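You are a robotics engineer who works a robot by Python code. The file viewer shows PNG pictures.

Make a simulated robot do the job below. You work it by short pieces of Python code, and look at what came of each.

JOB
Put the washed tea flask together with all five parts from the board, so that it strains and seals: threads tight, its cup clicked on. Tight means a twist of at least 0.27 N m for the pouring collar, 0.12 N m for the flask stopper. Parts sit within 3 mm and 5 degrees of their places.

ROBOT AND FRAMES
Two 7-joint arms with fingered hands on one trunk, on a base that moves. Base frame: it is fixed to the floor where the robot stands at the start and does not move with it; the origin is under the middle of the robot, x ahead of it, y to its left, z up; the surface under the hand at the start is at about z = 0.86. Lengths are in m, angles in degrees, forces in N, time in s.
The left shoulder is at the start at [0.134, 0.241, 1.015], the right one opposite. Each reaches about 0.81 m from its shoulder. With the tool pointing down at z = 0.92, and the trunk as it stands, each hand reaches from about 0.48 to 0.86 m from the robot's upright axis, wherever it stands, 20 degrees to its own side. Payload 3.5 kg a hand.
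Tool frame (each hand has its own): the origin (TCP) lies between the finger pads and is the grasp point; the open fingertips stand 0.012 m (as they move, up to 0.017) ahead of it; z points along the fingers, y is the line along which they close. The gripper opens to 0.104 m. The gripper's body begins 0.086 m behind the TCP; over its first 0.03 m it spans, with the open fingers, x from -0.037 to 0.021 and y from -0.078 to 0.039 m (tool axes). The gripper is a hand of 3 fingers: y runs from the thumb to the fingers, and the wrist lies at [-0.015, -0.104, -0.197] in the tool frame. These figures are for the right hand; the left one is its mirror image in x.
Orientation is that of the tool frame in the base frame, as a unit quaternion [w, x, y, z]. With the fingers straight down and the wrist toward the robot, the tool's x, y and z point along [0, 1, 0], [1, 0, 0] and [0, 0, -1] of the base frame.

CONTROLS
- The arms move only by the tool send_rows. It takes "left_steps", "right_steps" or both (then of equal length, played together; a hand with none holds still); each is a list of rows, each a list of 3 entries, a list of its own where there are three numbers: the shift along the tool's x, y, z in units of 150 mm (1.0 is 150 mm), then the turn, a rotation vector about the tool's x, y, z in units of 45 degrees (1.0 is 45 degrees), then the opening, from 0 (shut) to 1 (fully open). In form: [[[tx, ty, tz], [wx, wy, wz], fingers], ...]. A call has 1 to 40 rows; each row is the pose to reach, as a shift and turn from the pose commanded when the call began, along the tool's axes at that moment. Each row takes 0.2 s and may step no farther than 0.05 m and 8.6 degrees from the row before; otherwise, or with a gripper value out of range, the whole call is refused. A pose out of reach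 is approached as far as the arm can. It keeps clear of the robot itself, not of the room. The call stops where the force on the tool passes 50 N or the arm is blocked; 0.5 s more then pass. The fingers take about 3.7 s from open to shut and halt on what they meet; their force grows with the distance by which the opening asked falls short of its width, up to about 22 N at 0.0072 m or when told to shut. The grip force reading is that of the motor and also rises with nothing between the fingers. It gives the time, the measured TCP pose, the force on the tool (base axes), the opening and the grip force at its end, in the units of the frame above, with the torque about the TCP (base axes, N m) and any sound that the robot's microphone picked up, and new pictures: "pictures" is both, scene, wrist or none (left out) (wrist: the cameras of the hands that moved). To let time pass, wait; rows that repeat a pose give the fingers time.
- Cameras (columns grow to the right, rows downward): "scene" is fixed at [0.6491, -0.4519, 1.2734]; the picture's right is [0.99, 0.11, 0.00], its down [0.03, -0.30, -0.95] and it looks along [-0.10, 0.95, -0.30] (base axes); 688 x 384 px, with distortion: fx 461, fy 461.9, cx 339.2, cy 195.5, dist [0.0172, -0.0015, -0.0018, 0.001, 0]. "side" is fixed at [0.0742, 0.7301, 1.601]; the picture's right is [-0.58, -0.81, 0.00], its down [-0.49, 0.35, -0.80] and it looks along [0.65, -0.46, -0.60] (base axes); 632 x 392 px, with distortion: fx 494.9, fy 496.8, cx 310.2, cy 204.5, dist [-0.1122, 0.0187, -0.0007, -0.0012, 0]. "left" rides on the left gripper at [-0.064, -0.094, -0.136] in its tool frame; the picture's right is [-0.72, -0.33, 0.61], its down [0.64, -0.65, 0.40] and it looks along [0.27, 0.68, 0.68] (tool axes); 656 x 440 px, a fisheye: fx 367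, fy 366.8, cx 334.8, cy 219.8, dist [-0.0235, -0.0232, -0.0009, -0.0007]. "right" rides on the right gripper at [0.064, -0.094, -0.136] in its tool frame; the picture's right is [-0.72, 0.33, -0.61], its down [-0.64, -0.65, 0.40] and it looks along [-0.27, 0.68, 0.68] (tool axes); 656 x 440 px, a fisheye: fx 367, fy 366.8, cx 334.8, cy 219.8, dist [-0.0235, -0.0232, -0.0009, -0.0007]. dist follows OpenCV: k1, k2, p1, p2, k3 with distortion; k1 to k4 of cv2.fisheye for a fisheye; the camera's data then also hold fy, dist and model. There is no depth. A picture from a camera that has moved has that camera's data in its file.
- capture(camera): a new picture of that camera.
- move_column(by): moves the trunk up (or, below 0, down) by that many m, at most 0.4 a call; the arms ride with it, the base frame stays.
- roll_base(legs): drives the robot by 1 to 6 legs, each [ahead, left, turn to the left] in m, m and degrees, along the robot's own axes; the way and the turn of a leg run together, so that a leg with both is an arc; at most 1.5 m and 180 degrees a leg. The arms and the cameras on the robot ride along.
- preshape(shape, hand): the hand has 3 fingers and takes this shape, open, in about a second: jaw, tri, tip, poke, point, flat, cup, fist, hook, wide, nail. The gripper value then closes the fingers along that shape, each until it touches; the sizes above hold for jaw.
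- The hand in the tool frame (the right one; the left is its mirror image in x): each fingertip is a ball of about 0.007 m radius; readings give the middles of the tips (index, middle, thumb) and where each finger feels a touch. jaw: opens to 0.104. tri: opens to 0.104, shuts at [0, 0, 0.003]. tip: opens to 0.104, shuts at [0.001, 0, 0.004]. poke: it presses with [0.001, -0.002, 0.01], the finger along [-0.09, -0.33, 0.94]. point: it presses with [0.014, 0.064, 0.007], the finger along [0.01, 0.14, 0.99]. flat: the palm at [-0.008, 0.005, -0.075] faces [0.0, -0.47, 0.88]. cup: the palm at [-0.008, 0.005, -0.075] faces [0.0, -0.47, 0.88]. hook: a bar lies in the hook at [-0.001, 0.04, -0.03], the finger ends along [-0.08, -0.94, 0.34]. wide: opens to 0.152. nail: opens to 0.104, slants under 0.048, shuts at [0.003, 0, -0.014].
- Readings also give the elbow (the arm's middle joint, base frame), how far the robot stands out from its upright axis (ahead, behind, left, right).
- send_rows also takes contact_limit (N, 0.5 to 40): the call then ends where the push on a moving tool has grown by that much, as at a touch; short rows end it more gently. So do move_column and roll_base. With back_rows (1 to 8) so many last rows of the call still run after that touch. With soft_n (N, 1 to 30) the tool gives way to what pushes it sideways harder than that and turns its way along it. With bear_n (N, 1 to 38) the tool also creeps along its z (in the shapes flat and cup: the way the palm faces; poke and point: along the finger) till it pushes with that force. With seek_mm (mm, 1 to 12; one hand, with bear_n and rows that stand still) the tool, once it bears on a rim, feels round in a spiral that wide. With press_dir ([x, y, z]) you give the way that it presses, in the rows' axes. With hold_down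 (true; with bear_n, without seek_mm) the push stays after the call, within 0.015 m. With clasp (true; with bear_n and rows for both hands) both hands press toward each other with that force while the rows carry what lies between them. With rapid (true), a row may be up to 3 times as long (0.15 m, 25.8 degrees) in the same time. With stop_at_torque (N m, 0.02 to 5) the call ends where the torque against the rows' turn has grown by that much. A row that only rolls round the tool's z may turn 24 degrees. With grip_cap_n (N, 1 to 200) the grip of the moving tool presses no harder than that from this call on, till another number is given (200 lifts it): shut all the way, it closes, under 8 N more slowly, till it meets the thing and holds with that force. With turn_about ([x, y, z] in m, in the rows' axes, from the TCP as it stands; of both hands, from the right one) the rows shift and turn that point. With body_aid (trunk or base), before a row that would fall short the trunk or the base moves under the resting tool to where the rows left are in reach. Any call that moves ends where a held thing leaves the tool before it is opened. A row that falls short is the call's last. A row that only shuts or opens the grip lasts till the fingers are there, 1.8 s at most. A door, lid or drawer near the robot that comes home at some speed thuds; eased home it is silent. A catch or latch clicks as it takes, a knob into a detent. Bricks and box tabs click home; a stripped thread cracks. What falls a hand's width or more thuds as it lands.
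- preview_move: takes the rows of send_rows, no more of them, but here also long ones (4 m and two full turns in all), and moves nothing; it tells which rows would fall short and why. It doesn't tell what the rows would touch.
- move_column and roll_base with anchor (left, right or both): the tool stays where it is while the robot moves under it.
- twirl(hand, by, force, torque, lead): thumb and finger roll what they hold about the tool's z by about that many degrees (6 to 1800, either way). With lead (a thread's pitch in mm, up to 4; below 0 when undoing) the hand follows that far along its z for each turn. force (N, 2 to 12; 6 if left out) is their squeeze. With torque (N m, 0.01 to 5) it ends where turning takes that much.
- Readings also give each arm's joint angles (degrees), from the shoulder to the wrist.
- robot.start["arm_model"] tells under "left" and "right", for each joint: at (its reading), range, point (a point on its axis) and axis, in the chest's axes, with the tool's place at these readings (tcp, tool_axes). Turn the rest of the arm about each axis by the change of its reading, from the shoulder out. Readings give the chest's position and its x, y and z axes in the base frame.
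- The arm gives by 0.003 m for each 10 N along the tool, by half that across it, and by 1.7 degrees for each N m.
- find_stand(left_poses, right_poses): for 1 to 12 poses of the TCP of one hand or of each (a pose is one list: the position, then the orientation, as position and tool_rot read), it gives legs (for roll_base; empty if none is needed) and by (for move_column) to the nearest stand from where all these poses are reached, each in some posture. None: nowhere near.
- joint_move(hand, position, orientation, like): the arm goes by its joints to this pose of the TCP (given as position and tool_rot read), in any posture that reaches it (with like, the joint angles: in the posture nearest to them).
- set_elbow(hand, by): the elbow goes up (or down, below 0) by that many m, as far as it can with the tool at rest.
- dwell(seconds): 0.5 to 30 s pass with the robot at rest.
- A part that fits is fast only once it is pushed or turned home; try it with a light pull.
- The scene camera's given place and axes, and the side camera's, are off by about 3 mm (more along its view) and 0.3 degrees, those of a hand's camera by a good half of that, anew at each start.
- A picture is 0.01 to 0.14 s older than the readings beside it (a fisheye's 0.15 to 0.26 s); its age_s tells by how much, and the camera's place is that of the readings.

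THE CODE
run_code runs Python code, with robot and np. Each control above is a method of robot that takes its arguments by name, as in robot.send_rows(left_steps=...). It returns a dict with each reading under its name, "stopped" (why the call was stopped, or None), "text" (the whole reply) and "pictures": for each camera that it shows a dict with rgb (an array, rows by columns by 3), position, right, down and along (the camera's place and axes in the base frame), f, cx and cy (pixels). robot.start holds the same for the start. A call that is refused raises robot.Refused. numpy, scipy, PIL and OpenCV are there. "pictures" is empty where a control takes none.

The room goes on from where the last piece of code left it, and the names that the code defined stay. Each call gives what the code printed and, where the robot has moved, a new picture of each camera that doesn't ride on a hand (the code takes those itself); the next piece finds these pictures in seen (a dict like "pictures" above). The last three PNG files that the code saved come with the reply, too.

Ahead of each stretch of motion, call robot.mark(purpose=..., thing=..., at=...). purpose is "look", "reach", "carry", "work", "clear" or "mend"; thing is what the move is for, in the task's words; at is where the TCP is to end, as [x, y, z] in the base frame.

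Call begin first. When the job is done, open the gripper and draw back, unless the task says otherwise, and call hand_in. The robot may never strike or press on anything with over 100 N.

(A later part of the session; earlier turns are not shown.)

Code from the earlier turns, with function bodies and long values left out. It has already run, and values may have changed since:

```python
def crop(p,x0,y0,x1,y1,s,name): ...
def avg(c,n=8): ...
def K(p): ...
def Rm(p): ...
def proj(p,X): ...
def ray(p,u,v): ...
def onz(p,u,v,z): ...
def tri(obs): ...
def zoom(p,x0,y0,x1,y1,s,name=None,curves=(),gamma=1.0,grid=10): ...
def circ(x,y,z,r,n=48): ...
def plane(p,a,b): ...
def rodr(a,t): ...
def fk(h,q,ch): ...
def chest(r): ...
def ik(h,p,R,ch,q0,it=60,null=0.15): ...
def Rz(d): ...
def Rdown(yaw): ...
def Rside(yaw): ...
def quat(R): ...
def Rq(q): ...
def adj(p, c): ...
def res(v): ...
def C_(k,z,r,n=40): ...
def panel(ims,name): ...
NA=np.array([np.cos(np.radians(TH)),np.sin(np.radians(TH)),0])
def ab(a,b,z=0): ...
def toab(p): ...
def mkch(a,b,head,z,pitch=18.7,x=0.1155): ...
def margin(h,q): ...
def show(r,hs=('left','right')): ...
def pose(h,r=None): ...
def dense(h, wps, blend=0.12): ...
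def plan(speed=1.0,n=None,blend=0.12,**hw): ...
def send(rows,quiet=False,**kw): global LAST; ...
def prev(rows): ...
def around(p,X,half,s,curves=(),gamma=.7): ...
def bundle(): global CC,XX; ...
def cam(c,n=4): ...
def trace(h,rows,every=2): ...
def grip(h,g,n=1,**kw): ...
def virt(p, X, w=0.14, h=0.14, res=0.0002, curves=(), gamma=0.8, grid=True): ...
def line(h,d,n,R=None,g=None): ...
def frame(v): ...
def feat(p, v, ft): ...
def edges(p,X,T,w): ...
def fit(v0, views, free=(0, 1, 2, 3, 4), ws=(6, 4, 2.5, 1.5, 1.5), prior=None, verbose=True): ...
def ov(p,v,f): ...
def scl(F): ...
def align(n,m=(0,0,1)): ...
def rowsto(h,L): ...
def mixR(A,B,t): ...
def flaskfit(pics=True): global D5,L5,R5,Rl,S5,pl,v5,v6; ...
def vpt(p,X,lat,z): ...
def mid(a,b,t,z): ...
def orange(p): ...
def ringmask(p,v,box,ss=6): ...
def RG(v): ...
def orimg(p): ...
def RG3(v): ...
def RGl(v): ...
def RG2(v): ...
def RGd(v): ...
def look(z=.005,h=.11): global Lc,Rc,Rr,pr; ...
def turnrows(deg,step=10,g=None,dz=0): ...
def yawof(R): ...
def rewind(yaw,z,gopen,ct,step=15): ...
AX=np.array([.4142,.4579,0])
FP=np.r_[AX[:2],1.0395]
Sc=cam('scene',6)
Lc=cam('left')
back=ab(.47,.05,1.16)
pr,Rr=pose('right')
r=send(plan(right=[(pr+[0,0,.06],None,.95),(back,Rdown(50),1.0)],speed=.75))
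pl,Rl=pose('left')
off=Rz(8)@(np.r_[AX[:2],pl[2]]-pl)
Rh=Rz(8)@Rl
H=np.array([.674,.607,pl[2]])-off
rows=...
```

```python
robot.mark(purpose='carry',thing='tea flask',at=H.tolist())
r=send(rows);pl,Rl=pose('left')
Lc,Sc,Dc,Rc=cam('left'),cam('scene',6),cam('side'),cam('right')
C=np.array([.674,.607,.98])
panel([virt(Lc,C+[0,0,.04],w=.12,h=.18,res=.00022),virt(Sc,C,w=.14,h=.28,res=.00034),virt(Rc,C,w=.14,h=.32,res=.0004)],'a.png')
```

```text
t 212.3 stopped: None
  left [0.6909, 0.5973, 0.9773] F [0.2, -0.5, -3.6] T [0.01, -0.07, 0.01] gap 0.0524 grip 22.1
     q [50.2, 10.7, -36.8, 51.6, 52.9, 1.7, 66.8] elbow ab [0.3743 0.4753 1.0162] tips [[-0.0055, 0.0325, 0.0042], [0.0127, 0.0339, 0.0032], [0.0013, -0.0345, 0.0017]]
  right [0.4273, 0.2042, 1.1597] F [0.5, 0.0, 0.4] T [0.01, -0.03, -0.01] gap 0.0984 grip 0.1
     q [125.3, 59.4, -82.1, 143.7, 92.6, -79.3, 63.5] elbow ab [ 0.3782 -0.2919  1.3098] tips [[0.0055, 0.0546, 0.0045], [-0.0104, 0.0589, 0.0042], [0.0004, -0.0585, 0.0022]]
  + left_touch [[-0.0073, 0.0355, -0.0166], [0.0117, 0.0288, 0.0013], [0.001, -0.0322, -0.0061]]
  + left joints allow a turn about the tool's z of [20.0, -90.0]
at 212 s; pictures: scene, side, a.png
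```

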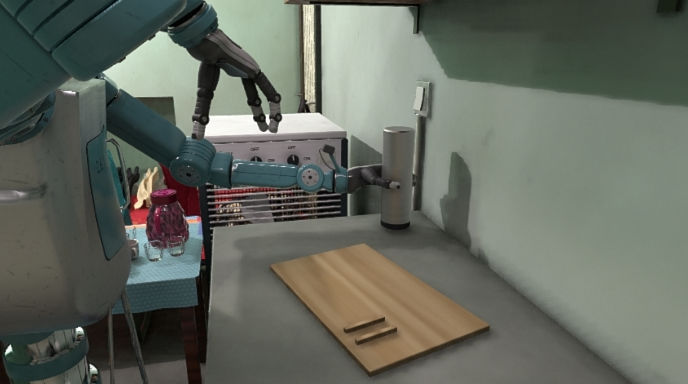

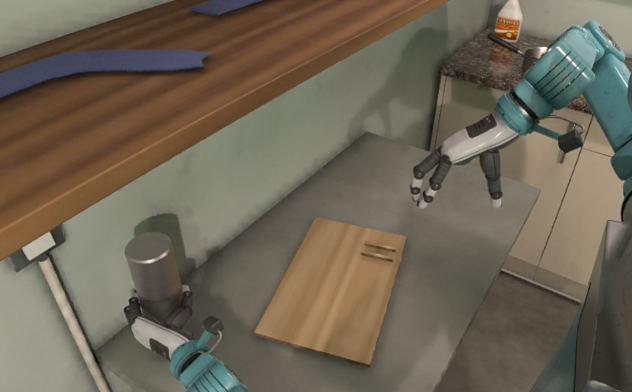

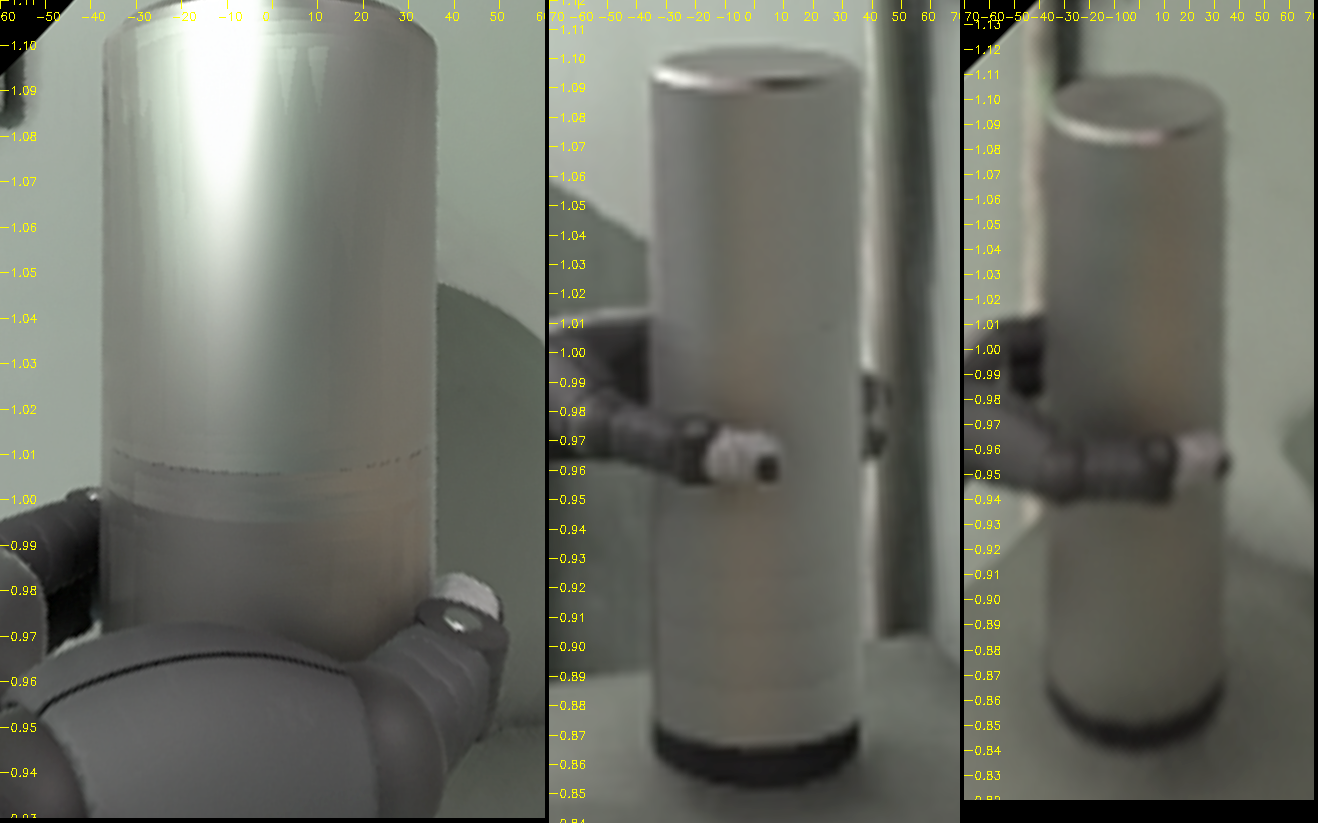

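```python
r=send(line('left',[0,0,-.011],7),contact_limit=4)
```

```text
t 214.3 stopped: stopped in row 7 (left hand): the force on the tool changed by as much as was asked; the commanded pose now lies on the row's line, as far along as the tool got
  left [0.6919, 0.5982, 0.9703] F [0.4, 1.2, -1.8] T [0.01, -0.04, 0.0] gap 0.0524 grip 21.7
     q [51.2, 11.2, -40.1, 49.7, 53.8, 3.9, 68.6] elbow ab [0.375  0.4757 1.0226] tips [[-0.0058, 0.0328, 0.0036], [0.011, 0.0348, 0.0033], [0.0001, -0.0348, 0.0013]]
  right [0.427, 0.2041, 1.1596] F [1.0, 0.4, -0.5] T [0.01, 0.03, 0.03] gap 0.0984 grip 0.0
     q [125.3, 59.4, -82.1, 143.7, 92.6, -79.3, 63.5] elbow ab [ 0.3766 -0.2917  1.3083] tips [[0.0055, 0.0546, 0.0045], [-0.0104, 0.0589, 0.0042], [0.0004, -0.0585, 0.0022]]
  + left_touch [[-0.0072, 0.0351, -0.0183], [0.0122, 0.0283, 0.001], [-0.0002, -0.0325, -0.0065]]
  + left joints allow a turn about the tool's z of [20.0, -90.0]
  + stopped in row 7 (left hand) the force on the tool changed by as much as was asked; the commanded pose now lies on the row's line, as far along as the tool got
at 214 s; pictures: scene, side
```

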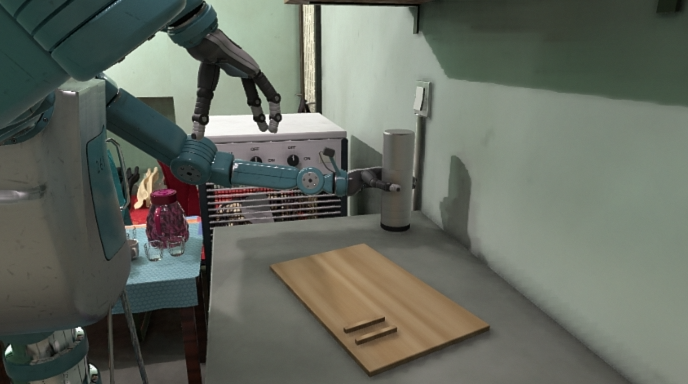

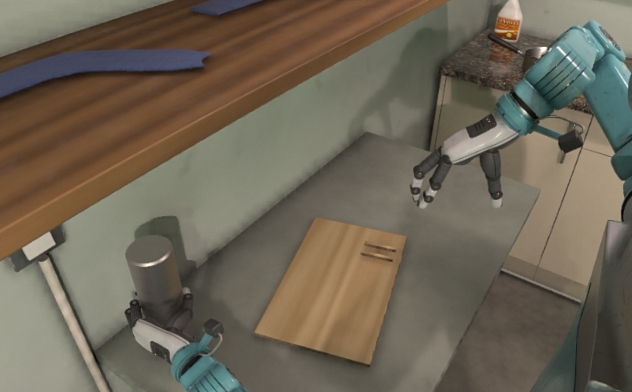

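```python
pl,Rl=pose('left');zl=np.array([np.cos(np.radians(-30)),np.sin(np.radians(-30)),0]);end=pl-.12*zl-.10*NA+[0,0,.05]
robot.mark(purpose='clear',thing='tea flask',at=end.tolist())
r=grip('left',1.0,2)
if r['left_finger_gap']>.095 and not any(r.get('left_touch') or []):
    r=send(plan(left=[(pl-.10*zl+[0,0,.005],None,1.0),(end,None,1.0)],speed=.55))
Lc,Sc,Dc,Rc=cam('left'),cam('scene',6),cam('side'),cam('right')
panel([virt(Lc,C,w=.14,h=.28,res=.0003),virt(Sc,C,w=.14,h=.28,res=.0003),virt(Dc,C,w=.14,h=.34,res=.00036)],'a.png')
```

```text
t 216.5 stopped: None
  left [0.692, 0.5982, 0.9702] F [-0.1, 0.4, 0.6] T [-0.01, -0.03, 0.01] gap 0.0953 grip 0.0
     q [51.2, 11.2, -40.1, 49.6, 53.8, 3.9, 68.6] elbow ab [0.375  0.4757 1.0226] tips [[-0.0067, 0.0581, 0.0015], [0.0109, 0.0586, 0.0047], [0.0002, -0.0589, 0.0015]]
  right [0.4269, 0.204, 1.1598] F [0.1, -0.5, 0.4] T [0.01, 0.02, 0.03] gap 0.0984 grip 0.1
     q [125.3, 59.4, -82.1, 143.7, 92.6, -79.3, 63.5] elbow ab [ 0.3766 -0.2917  1.3083] tips [[0.0055, 0.0546, 0.0045], [-0.0104, 0.0589, 0.0042], [0.0004, -0.0585, 0.0022]]
  + left_mean force [0.11, 0.08, -0.41]
  + right_mean force [-0.13, -0.03, -0.16]
  + left joints allow a turn about the tool's z of [20.0, -90.0]
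t 220.1 stopped: None
  left [0.4938, 0.623, 1.0218] F [0.1, -1.2, -0.3] T [-0.01, 0.01, -0.01] gap 0.0953 grip 0.0
     q [11.8, 22.6, -5.5, 109.2, 40.9, -24.3, 72.9] elbow ab [0.1974 0.5349 0.9456] tips [[-0.0067, 0.0581, 0.0015], [0.0109, 0.0586, 0.0047], [0.0002, -0.0589, 0.0015]]
  right [0.427, 0.2039, 1.1598] F [0.7, 0.1, 0.0] T [-0.01, -0.04, 0.04] gap 0.0984 grip 0.1
     q [125.3, 59.4, -82.1, 143.7, 92.6, -79.3, 63.5] elbow ab [ 0.3786 -0.293   1.3093] tips [[0.0055, 0.0546, 0.0045], [-0.0104, 0.0589, 0.0042], [0.0004, -0.0585, 0.0022]]
  + left joints allow a turn about the tool's z of [330.0, -150.0]
at 229 s; pictures: scene, side, a.png
```

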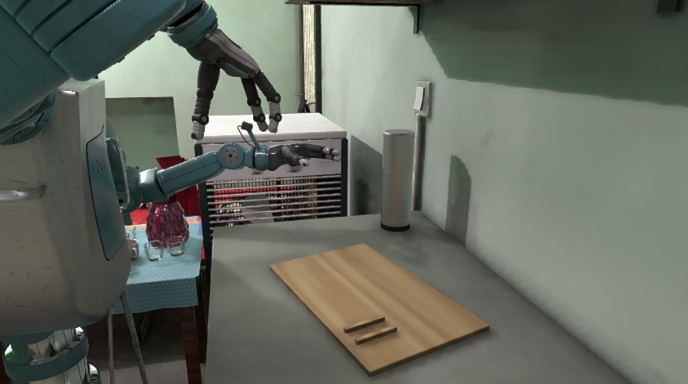

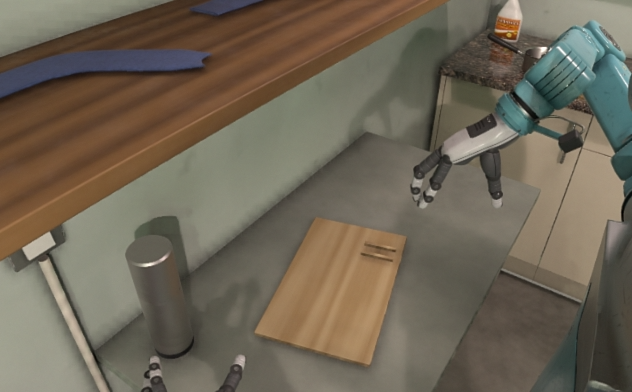

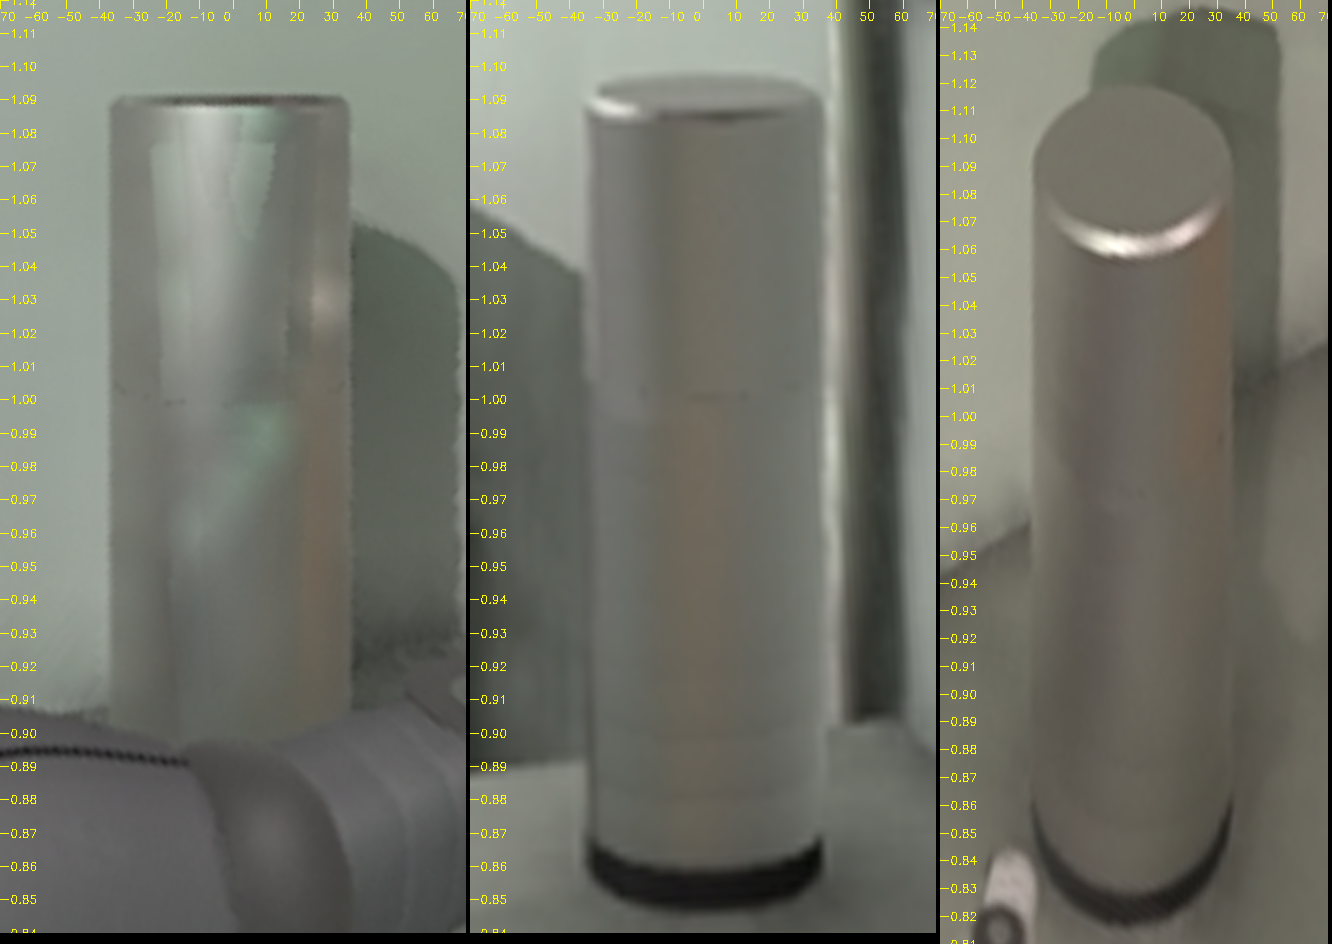

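```python
F2=[('s',-.01,-.07,.036,1),('s',-.01,-.07,.036,-1),('s',-.1,-.17,.036,-1),('s',-.1,-.17,.036,1)]
for i in range(6):
    p=cam('left',1);v=fit([.675,.608,1.091,0,0],[(p,F2)],free=(1,4),ws=(4,3,2),verbose=False);print(v)
print(robot.capture(camera='scene')['text'])
```

```text
[0.675  0.6081 1.091  0.     0.0021]
[0.675  0.6081 1.091  0.     0.0019]
[0.675  0.6081 1.091  0.     0.002 ]
[0.675  0.6081 1.091  0.     0.0022]
[0.675  0.6081 1.091  0.     0.0021]
[0.675  0.6082 1.091  0.     0.0022]
taken
at 235 s; pictures: none, as the robot has not moved
```

Request:
hand_in()

```text
Handed in.
```

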